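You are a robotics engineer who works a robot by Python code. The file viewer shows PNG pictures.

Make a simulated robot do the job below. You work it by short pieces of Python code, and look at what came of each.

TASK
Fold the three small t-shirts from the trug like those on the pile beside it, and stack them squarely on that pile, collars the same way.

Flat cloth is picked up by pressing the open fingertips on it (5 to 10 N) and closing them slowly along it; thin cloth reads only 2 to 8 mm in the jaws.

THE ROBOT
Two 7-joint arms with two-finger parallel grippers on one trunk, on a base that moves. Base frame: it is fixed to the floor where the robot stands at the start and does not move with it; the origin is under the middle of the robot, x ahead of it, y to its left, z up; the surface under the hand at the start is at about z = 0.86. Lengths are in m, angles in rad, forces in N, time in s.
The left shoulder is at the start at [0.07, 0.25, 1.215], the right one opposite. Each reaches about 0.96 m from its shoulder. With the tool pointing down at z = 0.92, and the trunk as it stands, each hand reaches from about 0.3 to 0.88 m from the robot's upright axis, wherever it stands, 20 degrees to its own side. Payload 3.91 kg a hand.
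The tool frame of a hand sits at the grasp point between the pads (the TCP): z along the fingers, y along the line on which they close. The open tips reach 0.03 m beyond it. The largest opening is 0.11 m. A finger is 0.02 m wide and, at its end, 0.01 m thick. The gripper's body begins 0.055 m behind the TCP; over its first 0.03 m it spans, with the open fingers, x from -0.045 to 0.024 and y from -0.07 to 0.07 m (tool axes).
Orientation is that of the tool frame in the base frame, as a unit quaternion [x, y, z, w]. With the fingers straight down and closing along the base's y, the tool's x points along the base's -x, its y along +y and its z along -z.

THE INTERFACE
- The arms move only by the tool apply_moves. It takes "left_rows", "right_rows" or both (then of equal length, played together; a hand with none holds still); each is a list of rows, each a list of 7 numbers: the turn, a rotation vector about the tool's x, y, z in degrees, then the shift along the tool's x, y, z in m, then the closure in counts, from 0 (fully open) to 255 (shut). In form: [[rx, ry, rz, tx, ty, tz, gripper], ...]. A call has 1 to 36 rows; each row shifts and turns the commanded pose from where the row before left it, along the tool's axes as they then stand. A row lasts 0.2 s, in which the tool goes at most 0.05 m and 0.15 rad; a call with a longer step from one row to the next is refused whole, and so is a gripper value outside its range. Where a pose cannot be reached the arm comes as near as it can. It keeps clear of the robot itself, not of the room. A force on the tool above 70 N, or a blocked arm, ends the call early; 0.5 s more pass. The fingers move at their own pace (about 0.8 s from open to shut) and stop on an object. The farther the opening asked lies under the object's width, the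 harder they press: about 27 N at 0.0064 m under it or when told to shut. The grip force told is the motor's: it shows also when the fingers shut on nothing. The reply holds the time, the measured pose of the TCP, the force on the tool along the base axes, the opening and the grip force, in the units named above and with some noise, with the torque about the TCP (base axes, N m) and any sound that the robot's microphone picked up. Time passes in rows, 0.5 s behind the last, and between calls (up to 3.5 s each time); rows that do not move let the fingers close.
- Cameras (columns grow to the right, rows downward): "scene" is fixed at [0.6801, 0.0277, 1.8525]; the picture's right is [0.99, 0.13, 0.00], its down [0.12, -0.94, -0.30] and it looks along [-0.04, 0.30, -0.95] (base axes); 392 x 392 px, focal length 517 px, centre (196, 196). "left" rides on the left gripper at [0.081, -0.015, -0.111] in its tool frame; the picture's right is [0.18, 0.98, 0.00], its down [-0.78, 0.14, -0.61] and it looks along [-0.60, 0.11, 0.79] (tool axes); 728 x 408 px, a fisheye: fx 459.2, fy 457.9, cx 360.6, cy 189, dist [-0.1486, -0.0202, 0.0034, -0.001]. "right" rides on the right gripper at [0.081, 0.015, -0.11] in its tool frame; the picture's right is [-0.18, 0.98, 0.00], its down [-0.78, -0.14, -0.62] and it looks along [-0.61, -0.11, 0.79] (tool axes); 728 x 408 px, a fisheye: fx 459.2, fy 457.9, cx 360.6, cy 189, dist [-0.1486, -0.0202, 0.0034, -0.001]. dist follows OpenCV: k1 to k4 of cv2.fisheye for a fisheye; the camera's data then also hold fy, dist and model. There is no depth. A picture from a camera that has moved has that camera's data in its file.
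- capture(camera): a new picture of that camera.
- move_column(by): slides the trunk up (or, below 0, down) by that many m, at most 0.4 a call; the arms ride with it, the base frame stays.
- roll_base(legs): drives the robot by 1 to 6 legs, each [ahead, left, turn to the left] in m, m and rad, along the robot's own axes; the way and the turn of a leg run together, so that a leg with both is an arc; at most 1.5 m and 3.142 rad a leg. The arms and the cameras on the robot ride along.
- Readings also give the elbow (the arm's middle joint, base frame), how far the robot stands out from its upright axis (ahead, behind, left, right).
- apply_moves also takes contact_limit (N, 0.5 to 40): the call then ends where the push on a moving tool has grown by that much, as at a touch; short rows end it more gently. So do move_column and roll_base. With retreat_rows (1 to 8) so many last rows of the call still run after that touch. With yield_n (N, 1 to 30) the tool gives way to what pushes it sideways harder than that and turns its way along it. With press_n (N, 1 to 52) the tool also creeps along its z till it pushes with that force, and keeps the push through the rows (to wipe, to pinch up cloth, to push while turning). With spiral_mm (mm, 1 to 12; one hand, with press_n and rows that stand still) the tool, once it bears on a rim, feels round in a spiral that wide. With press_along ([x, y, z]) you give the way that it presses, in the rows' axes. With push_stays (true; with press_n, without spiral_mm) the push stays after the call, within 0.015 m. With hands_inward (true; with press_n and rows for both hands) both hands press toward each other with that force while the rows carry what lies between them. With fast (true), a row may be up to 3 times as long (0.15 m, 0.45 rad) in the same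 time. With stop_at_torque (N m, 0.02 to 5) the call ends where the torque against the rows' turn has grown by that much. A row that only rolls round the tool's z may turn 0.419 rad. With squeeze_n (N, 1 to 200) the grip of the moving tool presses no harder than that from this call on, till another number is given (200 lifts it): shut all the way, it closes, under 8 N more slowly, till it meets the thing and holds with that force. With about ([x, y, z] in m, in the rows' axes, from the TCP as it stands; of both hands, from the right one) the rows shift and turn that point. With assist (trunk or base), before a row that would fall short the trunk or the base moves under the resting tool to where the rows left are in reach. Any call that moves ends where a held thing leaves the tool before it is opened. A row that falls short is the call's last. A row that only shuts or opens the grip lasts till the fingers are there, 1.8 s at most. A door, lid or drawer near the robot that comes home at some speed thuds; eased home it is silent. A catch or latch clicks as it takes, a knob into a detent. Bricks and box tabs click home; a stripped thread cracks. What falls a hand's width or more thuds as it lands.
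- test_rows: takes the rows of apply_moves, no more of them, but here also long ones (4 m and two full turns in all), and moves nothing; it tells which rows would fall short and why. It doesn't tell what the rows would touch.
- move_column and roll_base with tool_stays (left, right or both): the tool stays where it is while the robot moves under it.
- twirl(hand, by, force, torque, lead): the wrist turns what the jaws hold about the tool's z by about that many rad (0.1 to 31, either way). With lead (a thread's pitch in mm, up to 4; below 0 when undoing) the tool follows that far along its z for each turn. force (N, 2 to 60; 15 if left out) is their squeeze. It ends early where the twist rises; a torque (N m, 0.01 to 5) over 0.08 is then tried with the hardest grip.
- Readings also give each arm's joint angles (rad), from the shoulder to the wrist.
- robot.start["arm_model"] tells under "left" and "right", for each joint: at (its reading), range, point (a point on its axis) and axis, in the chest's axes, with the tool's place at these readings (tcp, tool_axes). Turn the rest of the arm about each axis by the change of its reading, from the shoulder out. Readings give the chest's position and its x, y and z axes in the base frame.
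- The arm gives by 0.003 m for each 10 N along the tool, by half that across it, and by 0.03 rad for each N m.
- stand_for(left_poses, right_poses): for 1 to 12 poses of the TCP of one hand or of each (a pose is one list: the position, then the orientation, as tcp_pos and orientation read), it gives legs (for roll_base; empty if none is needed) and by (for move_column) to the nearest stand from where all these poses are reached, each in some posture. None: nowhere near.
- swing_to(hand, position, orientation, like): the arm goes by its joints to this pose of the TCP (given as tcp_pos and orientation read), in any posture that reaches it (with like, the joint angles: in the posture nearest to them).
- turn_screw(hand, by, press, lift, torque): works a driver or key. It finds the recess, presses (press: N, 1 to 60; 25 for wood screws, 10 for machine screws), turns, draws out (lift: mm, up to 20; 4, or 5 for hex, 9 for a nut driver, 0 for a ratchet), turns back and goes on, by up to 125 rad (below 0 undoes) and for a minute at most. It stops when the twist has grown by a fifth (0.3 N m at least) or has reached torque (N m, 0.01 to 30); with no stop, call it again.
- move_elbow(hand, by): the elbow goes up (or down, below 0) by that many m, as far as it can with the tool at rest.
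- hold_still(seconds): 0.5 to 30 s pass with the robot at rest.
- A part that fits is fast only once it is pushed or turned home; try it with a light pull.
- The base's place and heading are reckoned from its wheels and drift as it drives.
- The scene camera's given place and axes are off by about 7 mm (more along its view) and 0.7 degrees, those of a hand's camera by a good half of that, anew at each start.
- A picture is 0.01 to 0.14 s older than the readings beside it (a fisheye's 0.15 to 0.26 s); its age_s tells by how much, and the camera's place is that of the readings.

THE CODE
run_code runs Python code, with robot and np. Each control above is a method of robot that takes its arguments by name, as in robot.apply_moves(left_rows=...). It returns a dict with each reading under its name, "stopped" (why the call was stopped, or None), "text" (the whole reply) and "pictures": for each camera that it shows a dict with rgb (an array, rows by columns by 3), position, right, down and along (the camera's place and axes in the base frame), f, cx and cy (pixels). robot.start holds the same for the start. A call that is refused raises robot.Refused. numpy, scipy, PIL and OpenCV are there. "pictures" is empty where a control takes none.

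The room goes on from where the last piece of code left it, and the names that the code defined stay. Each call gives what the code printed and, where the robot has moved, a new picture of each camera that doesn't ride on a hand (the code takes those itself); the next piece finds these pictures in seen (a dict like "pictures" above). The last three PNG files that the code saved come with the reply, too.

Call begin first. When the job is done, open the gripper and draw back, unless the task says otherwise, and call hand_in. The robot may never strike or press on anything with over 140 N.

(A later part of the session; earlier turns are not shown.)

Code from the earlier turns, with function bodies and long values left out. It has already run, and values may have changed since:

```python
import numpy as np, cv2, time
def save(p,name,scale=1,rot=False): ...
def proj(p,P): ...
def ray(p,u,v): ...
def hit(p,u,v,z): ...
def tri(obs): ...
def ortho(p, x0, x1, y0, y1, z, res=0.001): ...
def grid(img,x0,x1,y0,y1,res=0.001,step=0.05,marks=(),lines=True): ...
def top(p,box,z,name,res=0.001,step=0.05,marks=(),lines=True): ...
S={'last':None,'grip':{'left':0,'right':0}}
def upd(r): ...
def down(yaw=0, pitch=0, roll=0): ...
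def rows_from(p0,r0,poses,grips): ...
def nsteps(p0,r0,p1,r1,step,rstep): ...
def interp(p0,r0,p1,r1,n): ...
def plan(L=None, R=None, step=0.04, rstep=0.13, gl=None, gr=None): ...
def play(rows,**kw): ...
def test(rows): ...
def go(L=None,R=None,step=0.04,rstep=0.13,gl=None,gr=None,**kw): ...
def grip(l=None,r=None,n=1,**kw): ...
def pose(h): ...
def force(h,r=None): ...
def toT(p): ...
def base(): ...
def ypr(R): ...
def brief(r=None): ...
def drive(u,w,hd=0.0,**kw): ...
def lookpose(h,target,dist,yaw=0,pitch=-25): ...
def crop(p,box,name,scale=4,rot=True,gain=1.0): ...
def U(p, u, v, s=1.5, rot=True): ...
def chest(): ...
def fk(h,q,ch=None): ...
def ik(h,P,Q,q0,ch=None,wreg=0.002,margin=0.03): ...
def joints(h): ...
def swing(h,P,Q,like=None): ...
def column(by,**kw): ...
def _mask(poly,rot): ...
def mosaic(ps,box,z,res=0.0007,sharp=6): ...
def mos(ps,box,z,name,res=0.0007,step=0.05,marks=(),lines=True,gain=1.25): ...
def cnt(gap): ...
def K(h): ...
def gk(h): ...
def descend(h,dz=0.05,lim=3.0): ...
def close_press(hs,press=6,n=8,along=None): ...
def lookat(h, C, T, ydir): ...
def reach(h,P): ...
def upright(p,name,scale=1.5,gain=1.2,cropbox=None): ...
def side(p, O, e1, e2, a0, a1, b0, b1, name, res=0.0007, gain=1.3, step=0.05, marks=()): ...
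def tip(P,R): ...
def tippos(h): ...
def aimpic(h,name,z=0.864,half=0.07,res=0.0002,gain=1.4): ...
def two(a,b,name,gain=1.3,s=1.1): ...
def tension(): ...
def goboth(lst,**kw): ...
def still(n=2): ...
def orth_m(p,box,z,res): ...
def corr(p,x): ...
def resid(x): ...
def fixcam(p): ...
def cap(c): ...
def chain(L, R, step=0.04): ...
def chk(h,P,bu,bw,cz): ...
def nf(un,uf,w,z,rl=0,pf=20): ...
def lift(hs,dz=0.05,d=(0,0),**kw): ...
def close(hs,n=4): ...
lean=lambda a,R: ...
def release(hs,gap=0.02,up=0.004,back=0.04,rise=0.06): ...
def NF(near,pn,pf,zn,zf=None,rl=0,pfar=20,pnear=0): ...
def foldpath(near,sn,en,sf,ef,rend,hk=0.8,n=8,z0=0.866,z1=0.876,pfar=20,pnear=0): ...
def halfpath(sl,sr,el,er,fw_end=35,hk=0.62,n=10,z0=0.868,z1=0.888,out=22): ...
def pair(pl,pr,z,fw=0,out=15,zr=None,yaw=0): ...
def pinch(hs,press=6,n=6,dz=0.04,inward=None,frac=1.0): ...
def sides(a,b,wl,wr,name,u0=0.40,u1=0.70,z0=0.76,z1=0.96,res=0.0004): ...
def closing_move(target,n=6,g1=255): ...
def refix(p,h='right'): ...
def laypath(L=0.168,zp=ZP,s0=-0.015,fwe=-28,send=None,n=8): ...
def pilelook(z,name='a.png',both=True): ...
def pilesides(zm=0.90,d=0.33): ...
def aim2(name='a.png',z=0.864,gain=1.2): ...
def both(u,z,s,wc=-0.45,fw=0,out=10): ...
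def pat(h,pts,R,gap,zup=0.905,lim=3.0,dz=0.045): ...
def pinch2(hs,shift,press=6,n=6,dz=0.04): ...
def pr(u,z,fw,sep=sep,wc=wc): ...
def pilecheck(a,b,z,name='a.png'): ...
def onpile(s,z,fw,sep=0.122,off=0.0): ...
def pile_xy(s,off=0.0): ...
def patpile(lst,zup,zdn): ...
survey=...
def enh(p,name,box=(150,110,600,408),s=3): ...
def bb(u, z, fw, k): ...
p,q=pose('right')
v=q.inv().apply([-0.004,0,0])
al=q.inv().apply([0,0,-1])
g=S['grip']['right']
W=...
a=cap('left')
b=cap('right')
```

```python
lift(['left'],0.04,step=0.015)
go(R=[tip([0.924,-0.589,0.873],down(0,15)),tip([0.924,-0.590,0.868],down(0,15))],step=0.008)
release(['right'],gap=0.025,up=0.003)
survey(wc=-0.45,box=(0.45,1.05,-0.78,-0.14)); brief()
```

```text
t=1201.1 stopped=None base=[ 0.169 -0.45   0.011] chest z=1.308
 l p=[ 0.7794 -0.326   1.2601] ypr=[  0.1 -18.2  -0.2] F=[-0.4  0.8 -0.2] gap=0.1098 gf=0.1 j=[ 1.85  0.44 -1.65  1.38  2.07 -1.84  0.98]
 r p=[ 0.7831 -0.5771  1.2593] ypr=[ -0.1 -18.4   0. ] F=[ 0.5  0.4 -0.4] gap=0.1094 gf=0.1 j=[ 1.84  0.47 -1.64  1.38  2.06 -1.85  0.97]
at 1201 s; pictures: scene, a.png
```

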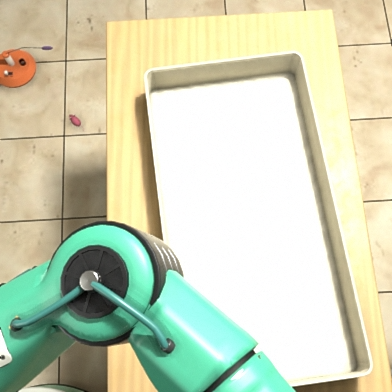

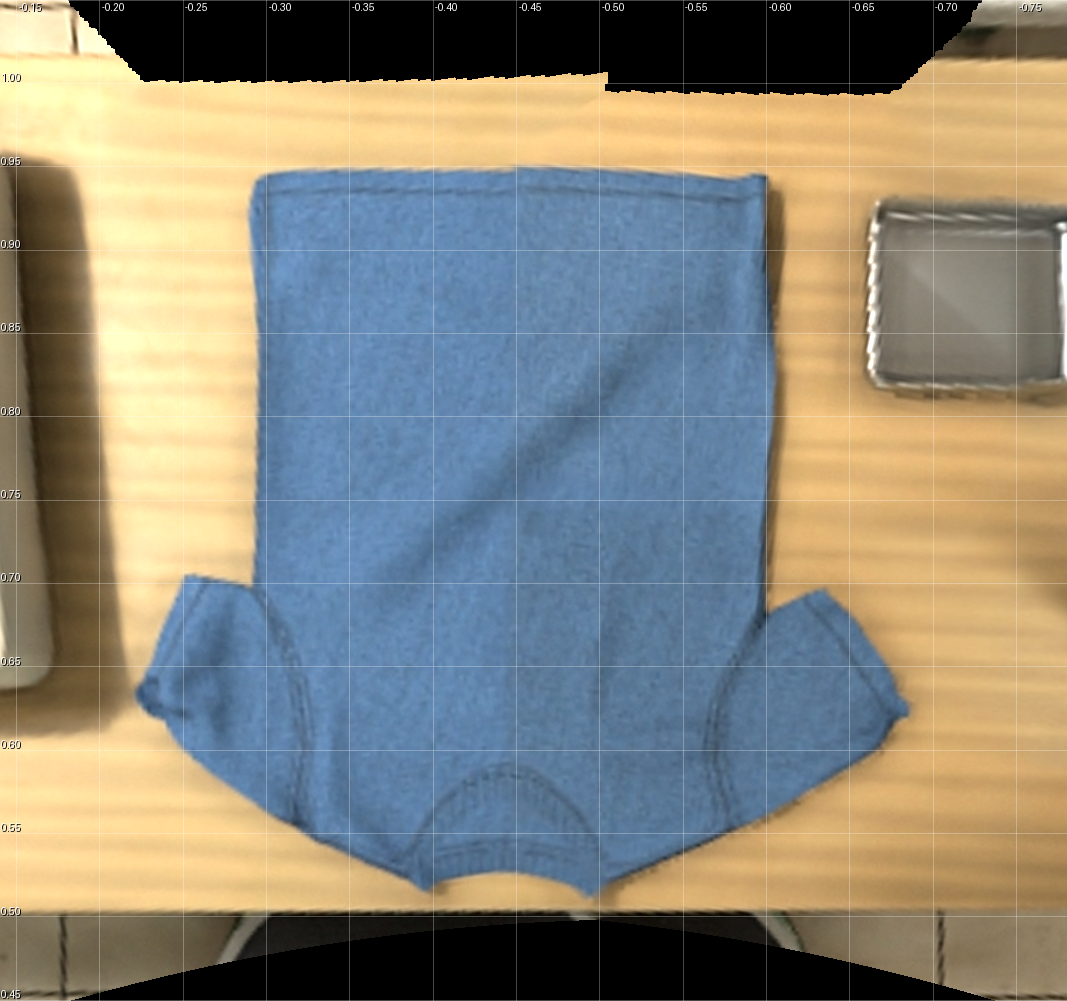

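```python
AX=-0.446
column(-0.065)
sn=np.array([0.622,-0.676]); sf=np.array([0.928,-0.594]); mid=AX-0.099
en=np.array([0.622,2*mid-sn[1]]); ef=np.array([0.928,2*mid-sf[1]])
W=[(tip([0.66,-0.42,1.10],down(0,0)),tip([0.88,-0.60,1.08],down(0,12))),NF('left',[0.625,-0.62],sf,0.98),NF('left',sn,sf,0.89)]
goboth(W,gl=cnt(0.04),gr=cnt(0.04)); still(1); brief()
a,b=aim2('a.png',z=0.863,gain=1.5)
print(test(plan(L=[p for p,q in foldpath('left',sn,en,sf,ef,-35)],R=[q for p,q in foldpath('left',sn,en,sf,ef,-35)])))
```

```text
t=1206.5 stopped=None base=[ 0.169 -0.45   0.011] chest z=1.244
 l p=[ 0.6227 -0.6766  0.9188] ypr=[-0.1  0.1  0.1] F=[-0.3 -0.1 -0.7] gap=0.0399 gf=0.1 j=[ 1.53 -0.28 -1.88  1.36  1.58 -1.26  1.64]
 r p=[ 0.9188 -0.5957  0.9187] ypr=[-0.3 20.1  0. ] F=[0.5 0.7 0.3] gap=0.0394 gf=0.1 j=[ 1.5   0.46 -1.84  1.34  1.26 -1.05  1.02]
every row is in reach
at 1207 s; pictures: scene, a.png
```

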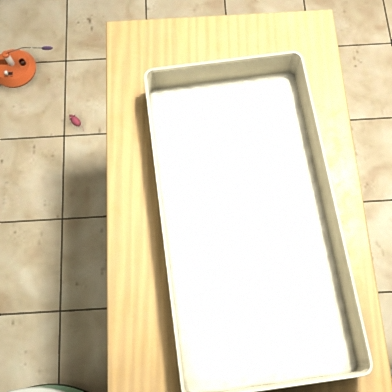

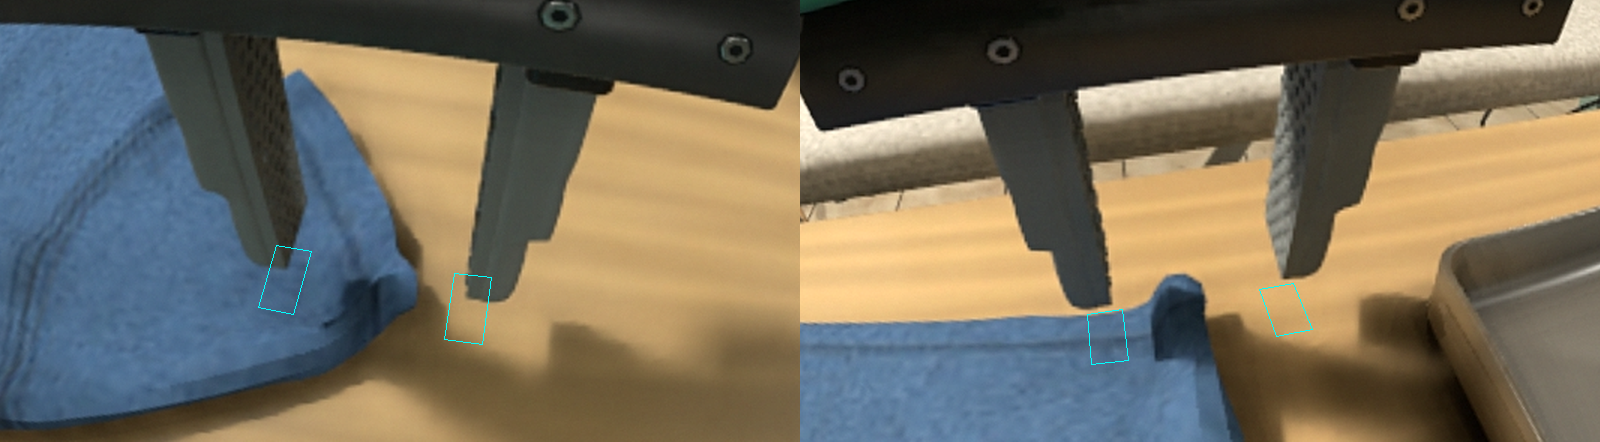

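```python
sf[0]=ef[0]=0.924
goboth([NF('left',sn,sf,0.882)],step=0.01)
r=pinch(['left','right'],n=6); brief()
if min(r['left_finger_gap'],r['right_finger_gap'])>0.0012:
    goboth(foldpath('left',sn,en,sf,ef,-35),step=0.02); still(1); brief()
a=cap('left'); b=cap('right'); two(a,b,'a.png',1.5)
```

```text
touch [array([ 0.6216, -0.6751,  0.8661]), array([ 0.9232, -0.5927,  0.8654])] True
t=1212.8 stopped=None base=[ 0.169 -0.45   0.011] chest z=1.245
 l p=[ 0.6217 -0.6751  0.8929] ypr=[-0.1  0.1  0.1] F=[0.4 0.8 7.7] gap=0.0027 gf=27.1 j=[ 1.48 -0.28 -1.91  1.34  1.55 -1.24  1.63]
 r p=[ 0.9129 -0.5925  0.8935] ypr=[ 0.1 20.   0.1] F=[0.7 0.4 5.7] gap=0.0025 gf=26.7 j=[ 1.46  0.45 -1.86  1.32  1.24 -1.02  1.03]
t=1219.1 stopped=None base=[ 0.169 -0.45   0.011] chest z=1.246
 l p=[ 0.6211 -0.3965  0.8967] ypr=[  0.   -0.2 -35.2] F=[-1.1  0.8 -0.6] gap=0.0024 gf=26.7 j=[ 1.33  0.73 -1.84  2.05  1.35 -0.68  1.31]
 r p=[ 0.9141 -0.48    0.8955] ypr=[ 11.9  16.2 -37.1] F=[-0.4  0.6  0.1] gap=0.0025 gf=26.9 j=[ 1.47 -0.08 -2.06  0.91  1.16 -1.47  1.03]
at 1219 s; pictures: scene, a.png
```

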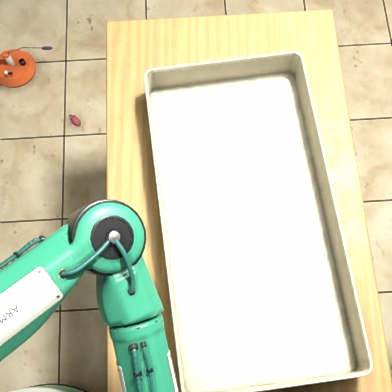

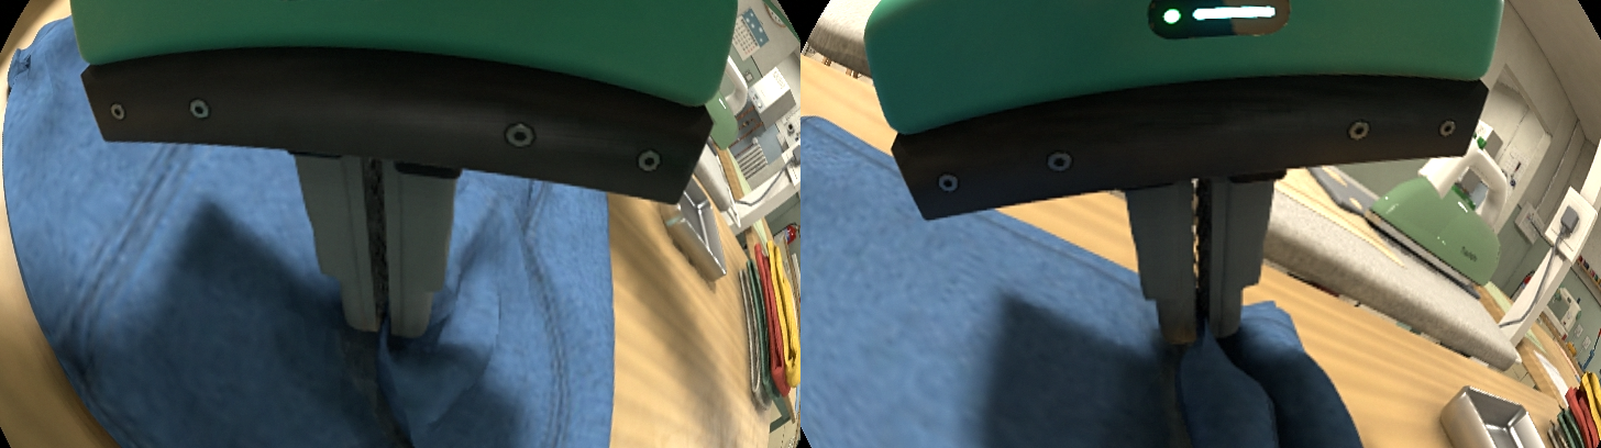

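```python
release(['left','right'])
goboth([(tip([0.62,-0.33,1.08],down(0,0)),tip([0.86,-0.55,1.08],down(0,5)))])
survey(wc=-0.45,box=(0.45,1.05,-0.78,-0.14)); brief()
```

```text
t=1229.6 stopped=None base=[ 0.169 -0.45   0.011] chest z=1.244
 l p=[ 0.7801 -0.324   1.262 ] ypr=[ -0.  -18.3   0.1] F=[ 0.2 -0.4 -0.5] gap=0.1096 gf=0.1 j=[ 1.98  0.4  -1.71  1.29  2.18 -1.9   0.93]
 r p=[ 0.7834 -0.5756  1.2605] ypr=[ -0.  -18.3  -0.1] F=[-0.5  0.1 -0.3] gap=0.1098 gf=0.1 j=[ 2.02  0.43 -1.77  1.3   2.21 -1.87  0.91]
at 1230 s; pictures: scene, a.png
```

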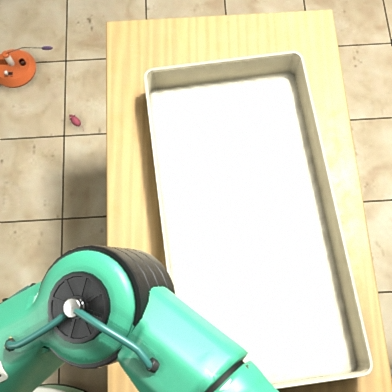

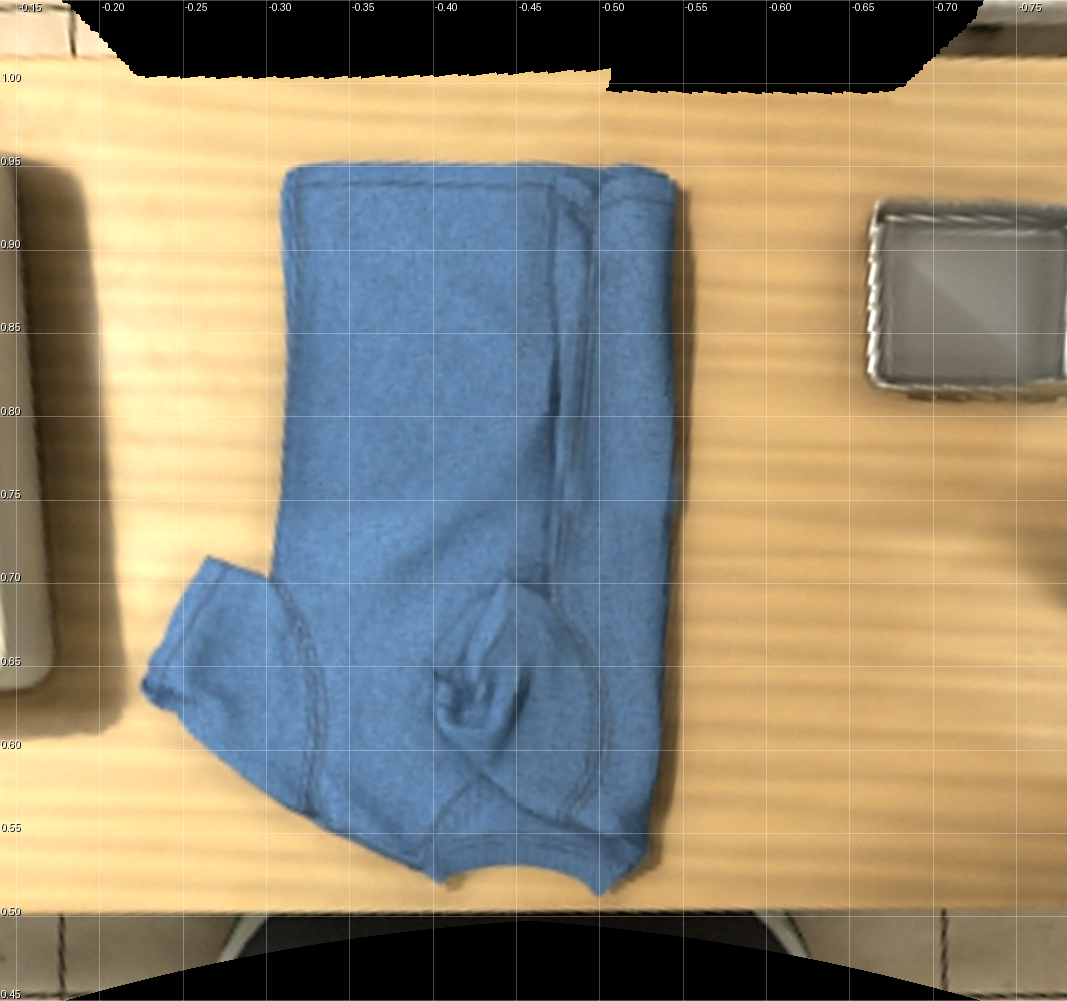

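```python
P=lookpose('right',[0.635,-0.43,0.87],0.25,0,15)
goboth([((np.array([0.85,-0.28,1.15]),down(0,5)),(np.array([0.62,-0.50,1.10]),down(0,10))),((np.array([0.87,-0.28,1.10]),down(0,10)),P)]); still(1); a=cap('right')
pat('right',[(0.625,-0.432),(0.655,-0.437)],down(0,15),0.012)
go(R=P,gr=0); still(1); b=cap('right')
im=np.concatenate([np.clip(np.asarray(p['rgb'])[::-1,::-1][150:408,170:530]*1.6,0,255) for p in(a,b)],1); save(im,'a.png',2.2); brief()
```

```text
pat (0.625, -0.432) 0.8669 [ 0.4 -0.4  1.7]
pat (0.655, -0.437) 0.8674 [-0.9 -0.3  2.7]
t=1243.7 stopped=None base=[ 0.169 -0.45   0.011] chest z=1.244
 l p=[ 0.8708 -0.279   1.0988] ypr=[-0.   9.9  0.1] F=[-0.1  0.4 -0.1] gap=0.1096 gf=0.1 j=[ 1.82  0.53 -1.84  1.46  1.66 -1.34  0.9 ]
 r p=[ 0.5738 -0.4319  0.9663] ypr=[ 0.1 15.2  0.3] F=[ 0.4 -0.2 -0.5] gap=0.1099 gf=0.1 j=[ 1.79  0.16 -2.04  2.18  1.24 -1.22  2.09]
at 1244 s; pictures: scene, a.png
```

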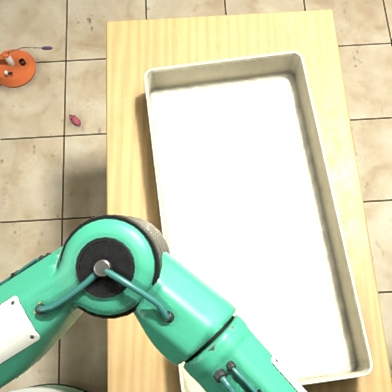

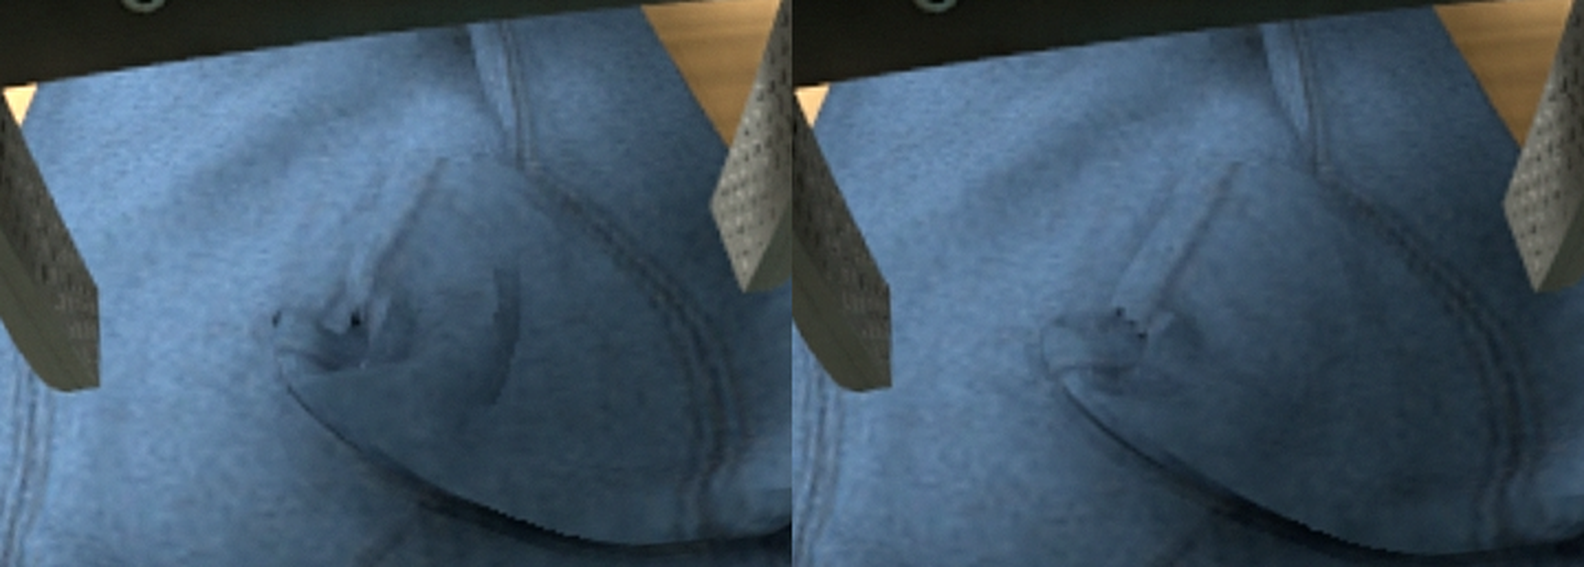

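```python
sn=np.array([0.631,-0.236]); sf=np.array([0.927,-0.317])
en=np.array([0.623,-0.480]); ef=np.array([0.924,-0.427]); PN=33
W=[NF('right',[0.60,-0.30],sf,0.98,pnear=PN),NF('right',[0.615,-0.245],sf,0.93,pnear=PN)]
goboth(W,gl=cnt(0.04),gr=cnt(0.04))
goboth([NF('right',sn,sf,0.888,pnear=PN)],step=0.01,contact_limit=3.0); still(1); brief()
a,b=aim2('a.png',z=0.863,gain=1.5)
FP=foldpath('right',sn,en,sf,ef,35,pnear=PN,z1=0.879)
print(test(plan(L=[p for p,q in FP],R=[q for p,q in FP])))
```

```text
t=1249.2 stopped=None base=[ 0.169 -0.45   0.011] chest z=1.246
 l p=[ 0.9168 -0.3165  0.9187] ypr=[ 0.1 20.1 -0.1] F=[0.1 0.4 0.7] gap=0.0409 gf=0.0 j=[ 1.56  0.39 -1.95  1.31  1.34 -1.    1.05]
 r p=[ 0.6119 -0.2335  0.9148] ypr=[ 0.1 33.3 -0.2] F=[ 1.2 -0.  -0.1] gap=0.0400 gf=0.0 j=[ 1.5  -0.29 -1.97  1.63  0.94 -1.47  2.1 ]
every row is in reach
at 1249 s; pictures: scene, a.png
```

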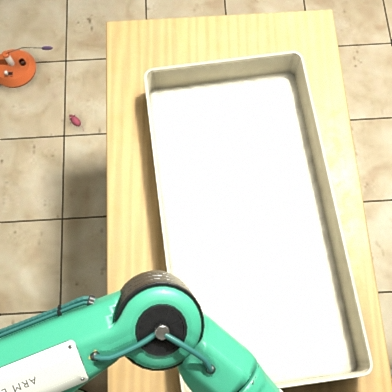

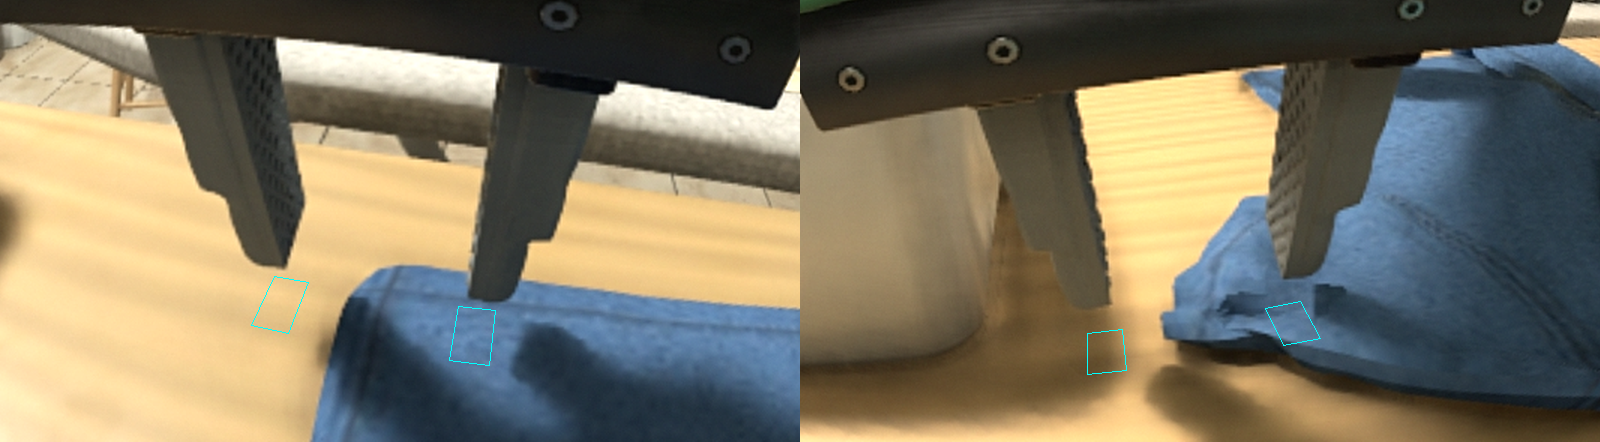

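```python
r=goboth([NF('right',sn,sf,0.874,pnear=PN)],step=0.005,contact_limit=3.0); print(r['stopped'])
if r['stopped'] is None:
    r=pinch(['left','right'],n=6); brief()
    if min(r['left_finger_gap'],r['right_finger_gap'])>0.0012:
        goboth(FP,step=0.02); still(1); brief()
a=cap('left'); b=cap('right'); two(a,b,'a.png',1.5)
```

```text
None
touch [array([ 0.9275, -0.317 ,  0.8677]), array([ 0.6335, -0.2363,  0.8674])] True
t=1258.2 stopped=None base=[ 0.169 -0.45   0.011] chest z=1.241
 l p=[ 0.9187 -0.3181  0.8938] ypr=[ 0.  19.8 -0.2] F=[-1.3 -0.4  6.9] gap=0.0024 gf=26.9 j=[ 1.52  0.37 -1.96  1.26  1.33 -0.97  1.04]
 r p=[ 0.6168 -0.2379  0.8921] ypr=[ 0.1 33.3 -0.2] F=[ 2.3 -0.3  6.7] gap=0.0034 gf=26.7 j=[ 1.42 -0.27 -1.96  1.61  0.86 -1.48  2.06]
t=1264.2 stopped=None base=[ 0.169 -0.45   0.011] chest z=1.241
 l p=[ 0.9132 -0.443   0.8972] ypr=[-12.1  16.1  37.3] F=[ 0.3 -0.9  0.8] gap=0.0021 gf=27.6 j=[ 1.48 -0.19 -2.12  0.8   1.24 -1.46  1.01]
 r p=[ 0.609  -0.4943  0.8962] ypr=[-20.3  26.1  39.9] F=[-0.4 -0.6  0.8] gap=0.0031 gf=27.3 j=[ 1.26  0.69 -1.99  2.29  0.13 -0.98  2.3 ]
at 1264 s; pictures: scene, a.png
```

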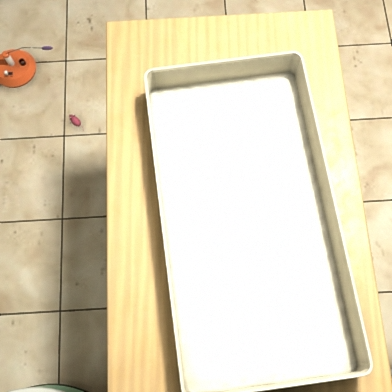

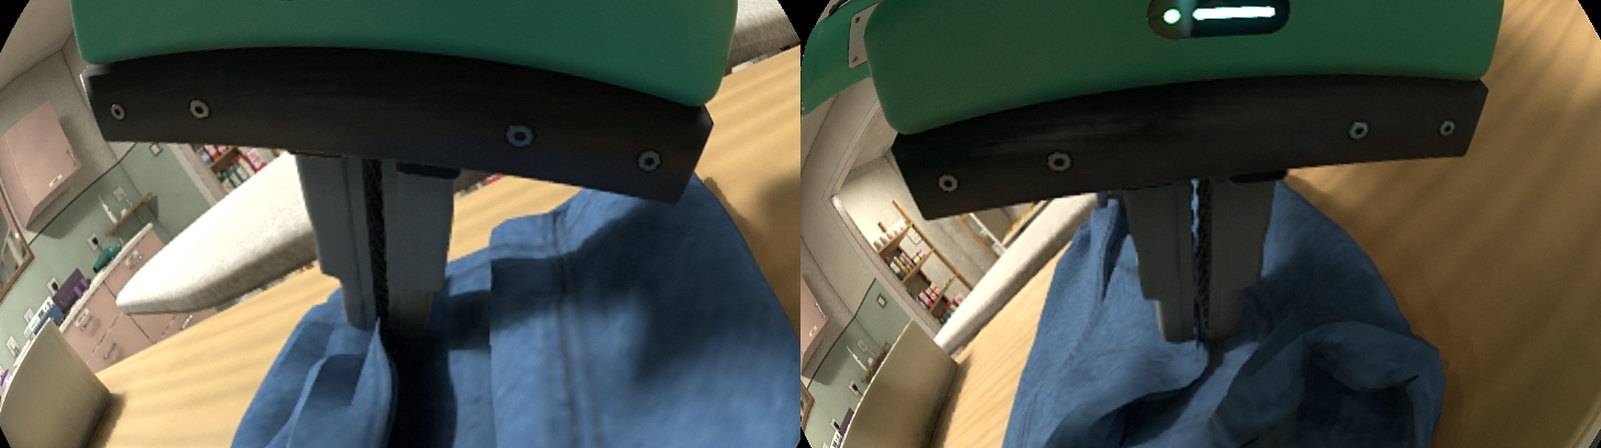

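```python
release(['left','right'])
goboth([(tip([0.86,-0.36,1.08],down(0,5)),tip([0.62,-0.56,1.08],down(0,10)))])
survey(wc=-0.45,box=(0.45,1.0,-0.70,-0.22),res=0.0005); brief()
```

```text
t=1273.8 stopped=None base=[ 0.169 -0.45   0.011] chest z=1.242
 l p=[ 0.7818 -0.325   1.2607] ypr=[  0.  -18.1  -0.2] F=[0.2 0.4 0.5] gap=0.1100 gf=0.1 j=[ 1.98  0.4  -1.7   1.29  2.17 -1.89  0.94]
 r p=[ 0.7794 -0.5765  1.2595] ypr=[  0.1 -18.3  -0.2] F=[-0.5  0.4  0. ] gap=0.1098 gf=0.0 j=[ 2.01  0.43 -1.76  1.31  2.2  -1.88  0.92]
at 1274 s; pictures: scene, a.png
```

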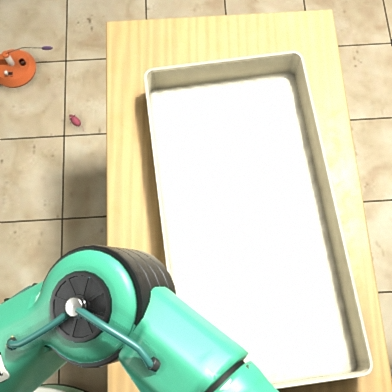

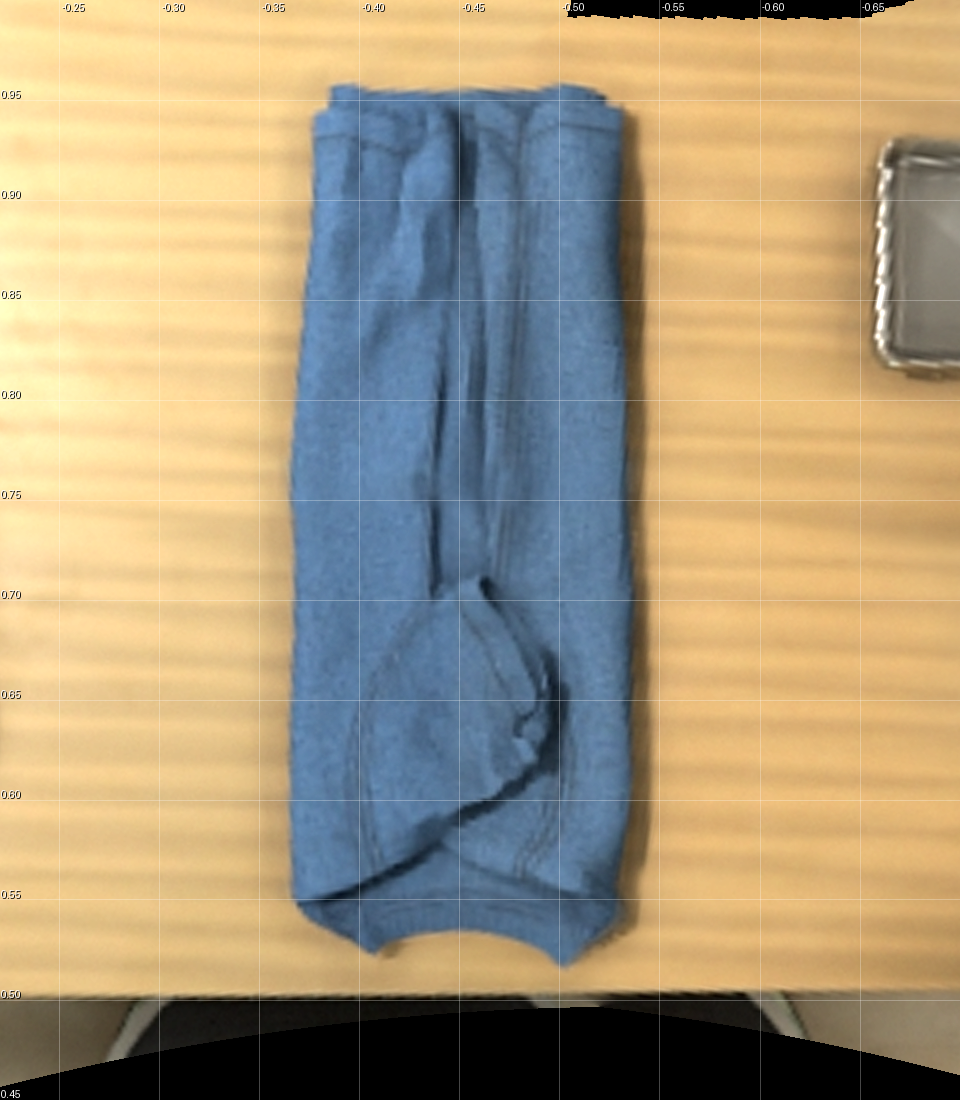

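```python
goboth([(tip([0.88,-0.40,1.05],down(0,10)),tip([0.62,-0.50,1.05],down(0,15)))])
pat('right',[(0.632,-0.468)],down(0,15),0.012)
go(R=tip([0.62,-0.60,1.05],down(20,10)))
pat('left',[(0.925,-0.455),(0.87,-0.453)],down(0,15),0.075,zup=0.91)
go(L=tip([0.88,-0.36,1.02],down(-30,10)))
column(0.042)
AX=-0.454; uh=0.941
goboth([pair((0.88,AX+0.13),(0.88,AX-0.13),1.02,-5),pair((uh,AX+0.061),(uh,AX-0.061),0.94,-9),pair((uh,AX+0.061),(uh,AX-0.061),0.90,-9)],gl=cnt(0.045),gr=cnt(0.045)); still(1); brief()
a,b=aim2('a.png',z=0.864,gain=1.5)
```

```text
pat (0.632, -0.468) 0.87 [-0.1  0.   2.5]
pat (0.925, -0.455) 0.8662 [-1.1 -0.2  1.8]
pat (0.87, -0.453) 0.8672 [0.4 0.1 2.2]
t=1301.6 stopped=None base=[ 0.169 -0.45   0.011] chest z=1.290
 l p=[ 0.9502 -0.3858  0.9311] ypr=[-88.   15.   -9.1] F=[-0.   0.3 -0.8] gap=0.0452 gf=0.0 j=[ 1.35 -0.02 -1.63  0.34  1.85 -1.39 -1.25]
 r p=[ 0.9449 -0.5222  0.9284] ypr=[87.6 14.9  9.2] F=[ 0.   0.  -0.4] gap=0.0447 gf=0.0 j=[ 1.38  0.09 -1.77  0.52  1.97 -1.33 -1.18]
at 1302 s; pictures: scene, a.png
```

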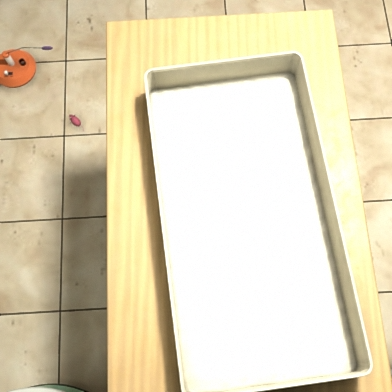

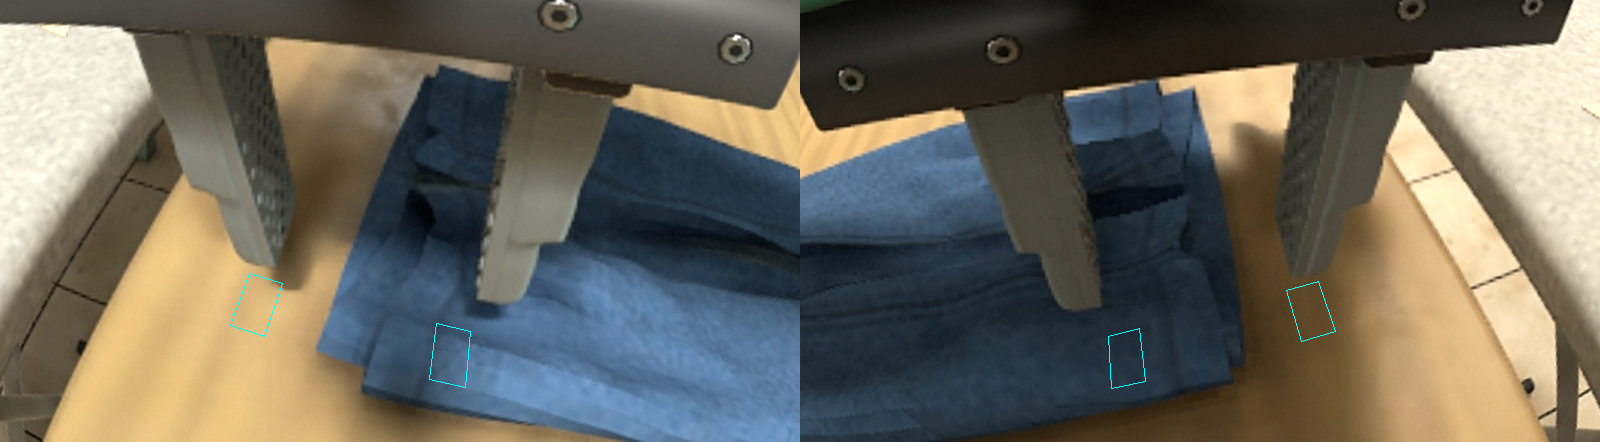

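```python
uh=0.938
goboth([pair((uh,AX+0.061),(uh,AX-0.061),0.886,-9)],step=0.01)
r=pinch2(['left','right'],(-0.016,0,-0.003)); brief()
sl=tippos('left')[:2].copy(); sr=tippos('right')[:2].copy(); print(sl,sr)
goboth([pair(sl-[0.005,0],sr-[0.005,0],0.895,0)],step=0.012); still(1); brief()
a=cap('left'); b=cap('right'); two(a,b,'a.png',1.5)
```

```text
touch [array([ 0.9336, -0.394 ,  0.8674]), array([ 0.9373, -0.5137,  0.8695])] True
t=1308.7 stopped=None base=[ 0.169 -0.45   0.011] chest z=1.290
 l p=[ 0.9212 -0.3872  0.8945] ypr=[-87.6  14.8  -9.3] F=[1.8 0.8 8.6] gap=0.0043 gf=26.9 j=[ 1.29  0.08 -1.62  0.57  1.79 -1.32 -1.13]
 r p=[ 0.9231 -0.5223  0.8929] ypr=[87.5 14.6  9.2] F=[0.1 0.1 5.4] gap=0.0045 gf=27.3 j=[ 1.33  0.13 -1.75  0.61  1.92 -1.27 -1.14]
[ 0.91662427 -0.3949063 ] [ 0.9186053  -0.51459034]
t=1310.8 stopped=None base=[ 0.169 -0.45   0.011] chest z=1.290
 l p=[ 0.9122 -0.3859  0.9204] ypr=[-90.   15.1   0. ] F=[-0.5  0.7  0.4] gap=0.0043 gf=27.3 j=[ 1.34  0.24 -1.65  0.94  1.68 -1.16 -0.93]
 r p=[ 0.9143 -0.5231  0.9211] ypr=[90.  14.8  0.2] F=[ 0.5 -0.2  0.4] gap=0.0040 gf=26.9 j=[ 1.4   0.28 -1.78  0.96  1.8  -1.1  -0.95]
at 1311 s; pictures: scene, a.png
```

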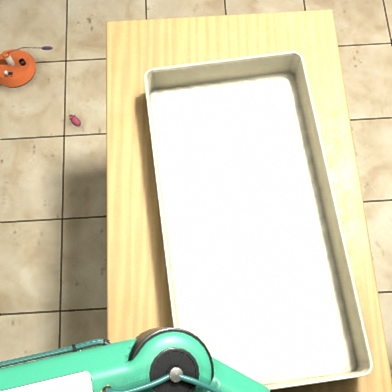

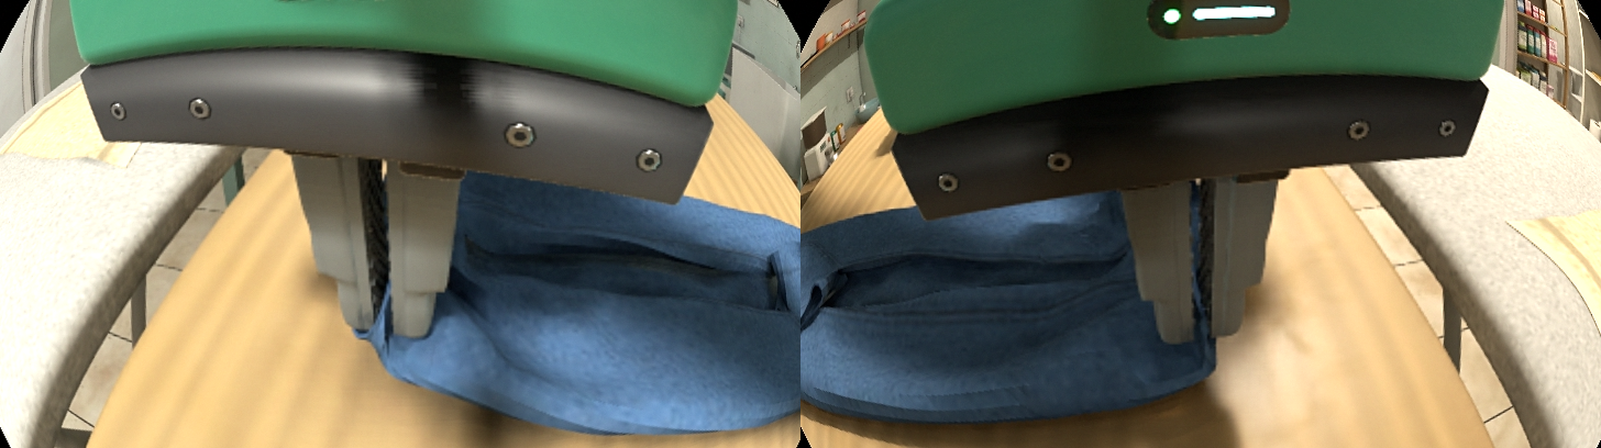

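```python
el=np.array([0.566,-0.394]); er=np.array([0.563,-0.514])
HP=halfpath(sl,sr,el,er,out=15,fw_end=55,z1=0.888)[1:]
goboth(HP,step=0.025); still(2); brief(); print(tippos('left'),tippos('right'))
a=cap('left'); b=cap('right'); two(a,b,'a.png',1.5)
```

```text
t=1317.2 stopped=None base=[ 0.169 -0.45   0.011] chest z=1.290
 l p=[ 0.5435 -0.3871  0.9028] ypr=[-102.3    8.5   55.9] F=[1.  0.5 0.7] gap=0.0036 gf=26.8 j=[ 1.05  0.51 -2.15  2.31 -0.32 -1.59  0.44]
 r p=[ 0.5416 -0.5229  0.9033] ypr=[102.6   8.7 -56. ] F=[ 0.7  0.2 -0.3] gap=0.0037 gf=26.4 j=[ 1.08  0.55 -2.21  2.34 -0.35 -1.58  0.48]
[ 0.56719201 -0.39483386  0.88615801] [ 0.56530942 -0.51492788  0.8867334 ]
at 1317 s; pictures: scene, a.png
```

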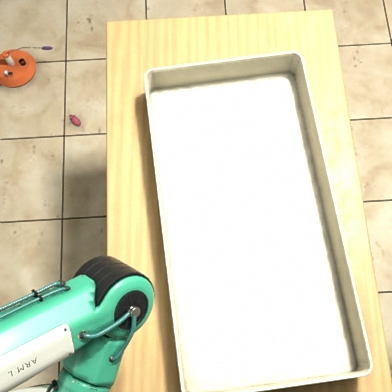

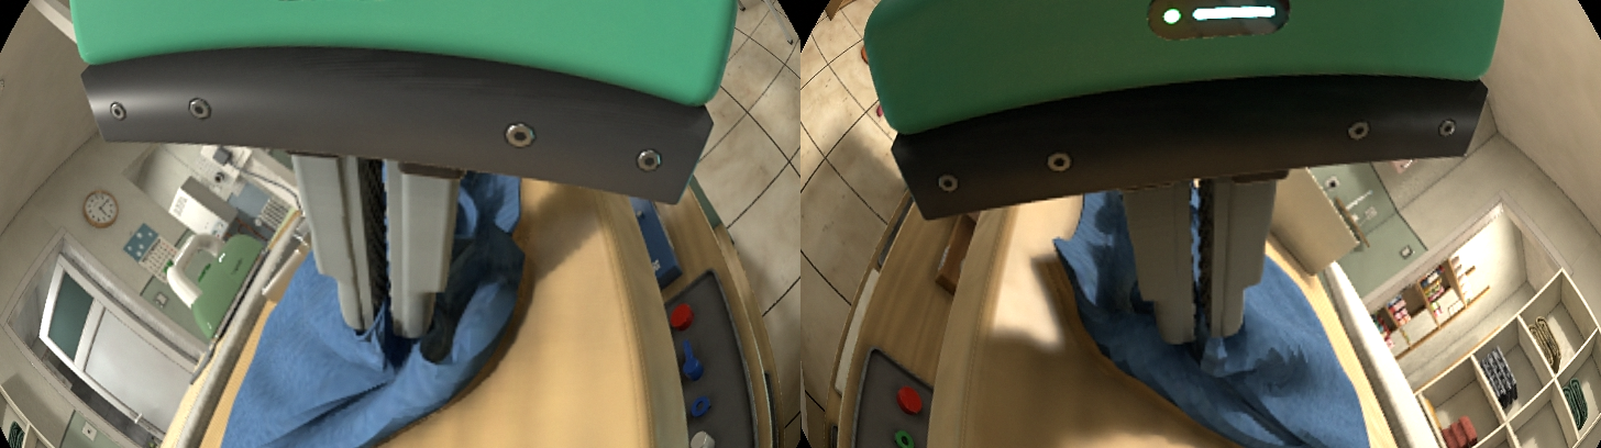

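```python
A=ortho(a,0.48,0.80,-0.58,-0.33,0.864,0.0004); B=ortho(b,0.48,0.80,-0.58,-0.33,0.864,0.0004)
save(np.concatenate([np.asarray(grid(np.clip(x*1.6,0,255).astype(np.uint8),0.48,0.80,-0.58,-0.33,0.0004,0.02)) for x in(A,B)],1),'a.png')
```

```text
at 1317 s; pictures: a.png
```

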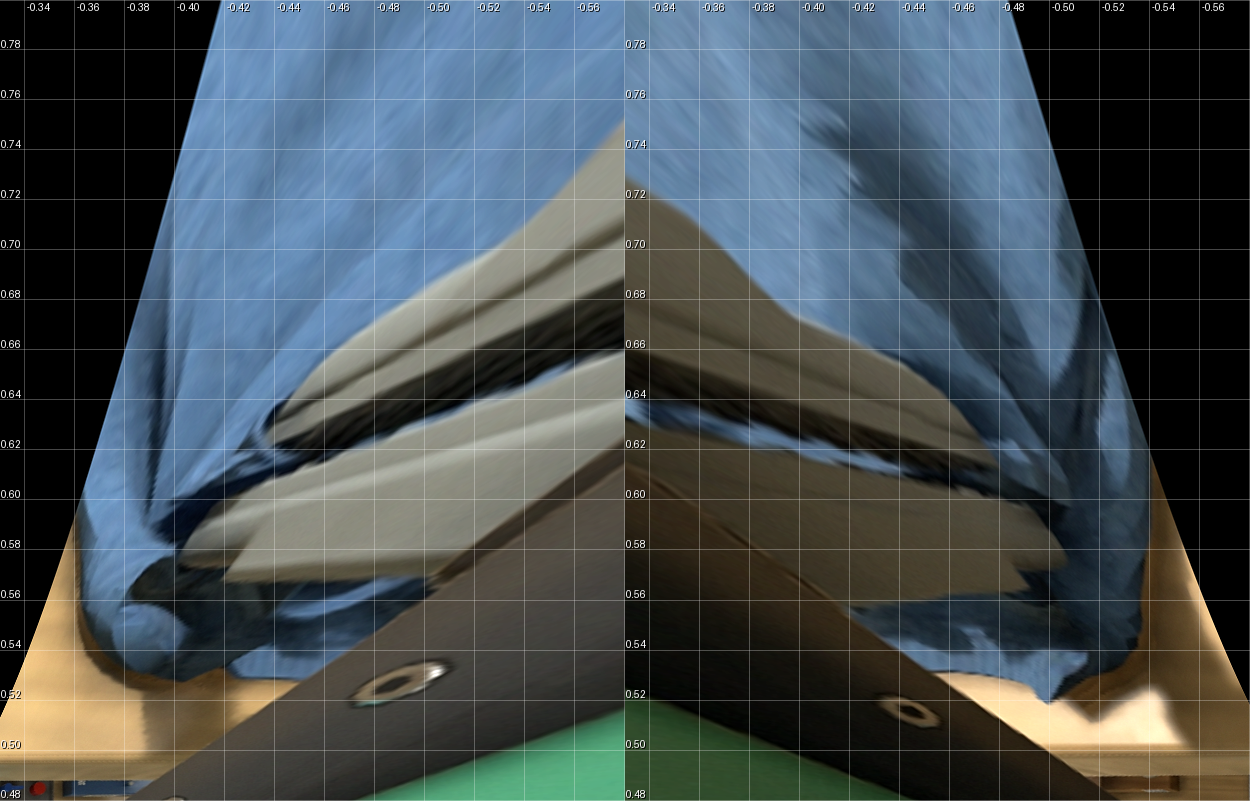

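```python
grip(l=cnt(0.014),r=cnt(0.014)); still(1)
goboth([pair(el-[0.022,0],er-[0.022,0],0.889,55)],step=0.008)
drive(0.079,-0.45); brief(); print(tippos('left'),tippos('right'))
a=cap('left'); b=cap('right'); two(a,b,'b.png',1.5)
def pw(u,z,fw,s=0.122): return pair((u,AX+s/2),(u,AX-s/2),z,fw)
goboth([pw(0.49,0.925,50,0.14),pw(0.56,0.97,40,0.18),pw(0.64,1.12,10,0.28)])
survey(wc=-0.45,box=(0.45,0.85,-0.65,-0.25),res=0.0004,z=0.872); brief()
```

```text
t=1321.4 stopped=None base=[ 0.08  -0.446 -0.   ] chest z=1.290
 l p=[ 0.4294 -0.3885  0.9053] ypr=[-103.     8.4   56. ] F=[ 0.   0.  -0.8] gap=0.0137 gf=0.2 j=[ 1.02  0.5  -2.18  2.34 -0.36 -1.65  0.44]
 r p=[ 0.4231 -0.5237  0.9053] ypr=[101.8   8.6 -55.9] F=[ 0.6 -0.6  0.2] gap=0.0135 gf=0.0 j=[ 0.98  0.56 -2.17  2.37 -0.41 -1.64  0.42]
[ 0.45308547 -0.39643355  0.88870618] [ 0.44684599 -0.51611351  0.88865908]
t=1331.5 stopped=None base=[ 0.08  -0.446 -0.   ] chest z=1.290
 l p=[ 0.7794 -0.3239  1.2603] ypr=[ -0.1 -18.1  -0.4] F=[-0.4  0.5 -0.1] gap=0.1100 gf=0.1 j=[ 1.92  0.24 -1.87  0.91  2.16 -1.86  0.66]
 r p=[ 0.7817 -0.5761  1.2601] ypr=[ -0.1 -17.9  -0.1] F=[-0.8  0.3  0.1] gap=0.1100 gf=0.0 j=[ 1.92  0.24 -1.88  0.9   2.16 -1.86  0.65]
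at 1332 s; pictures: scene, b.png, a.png
```

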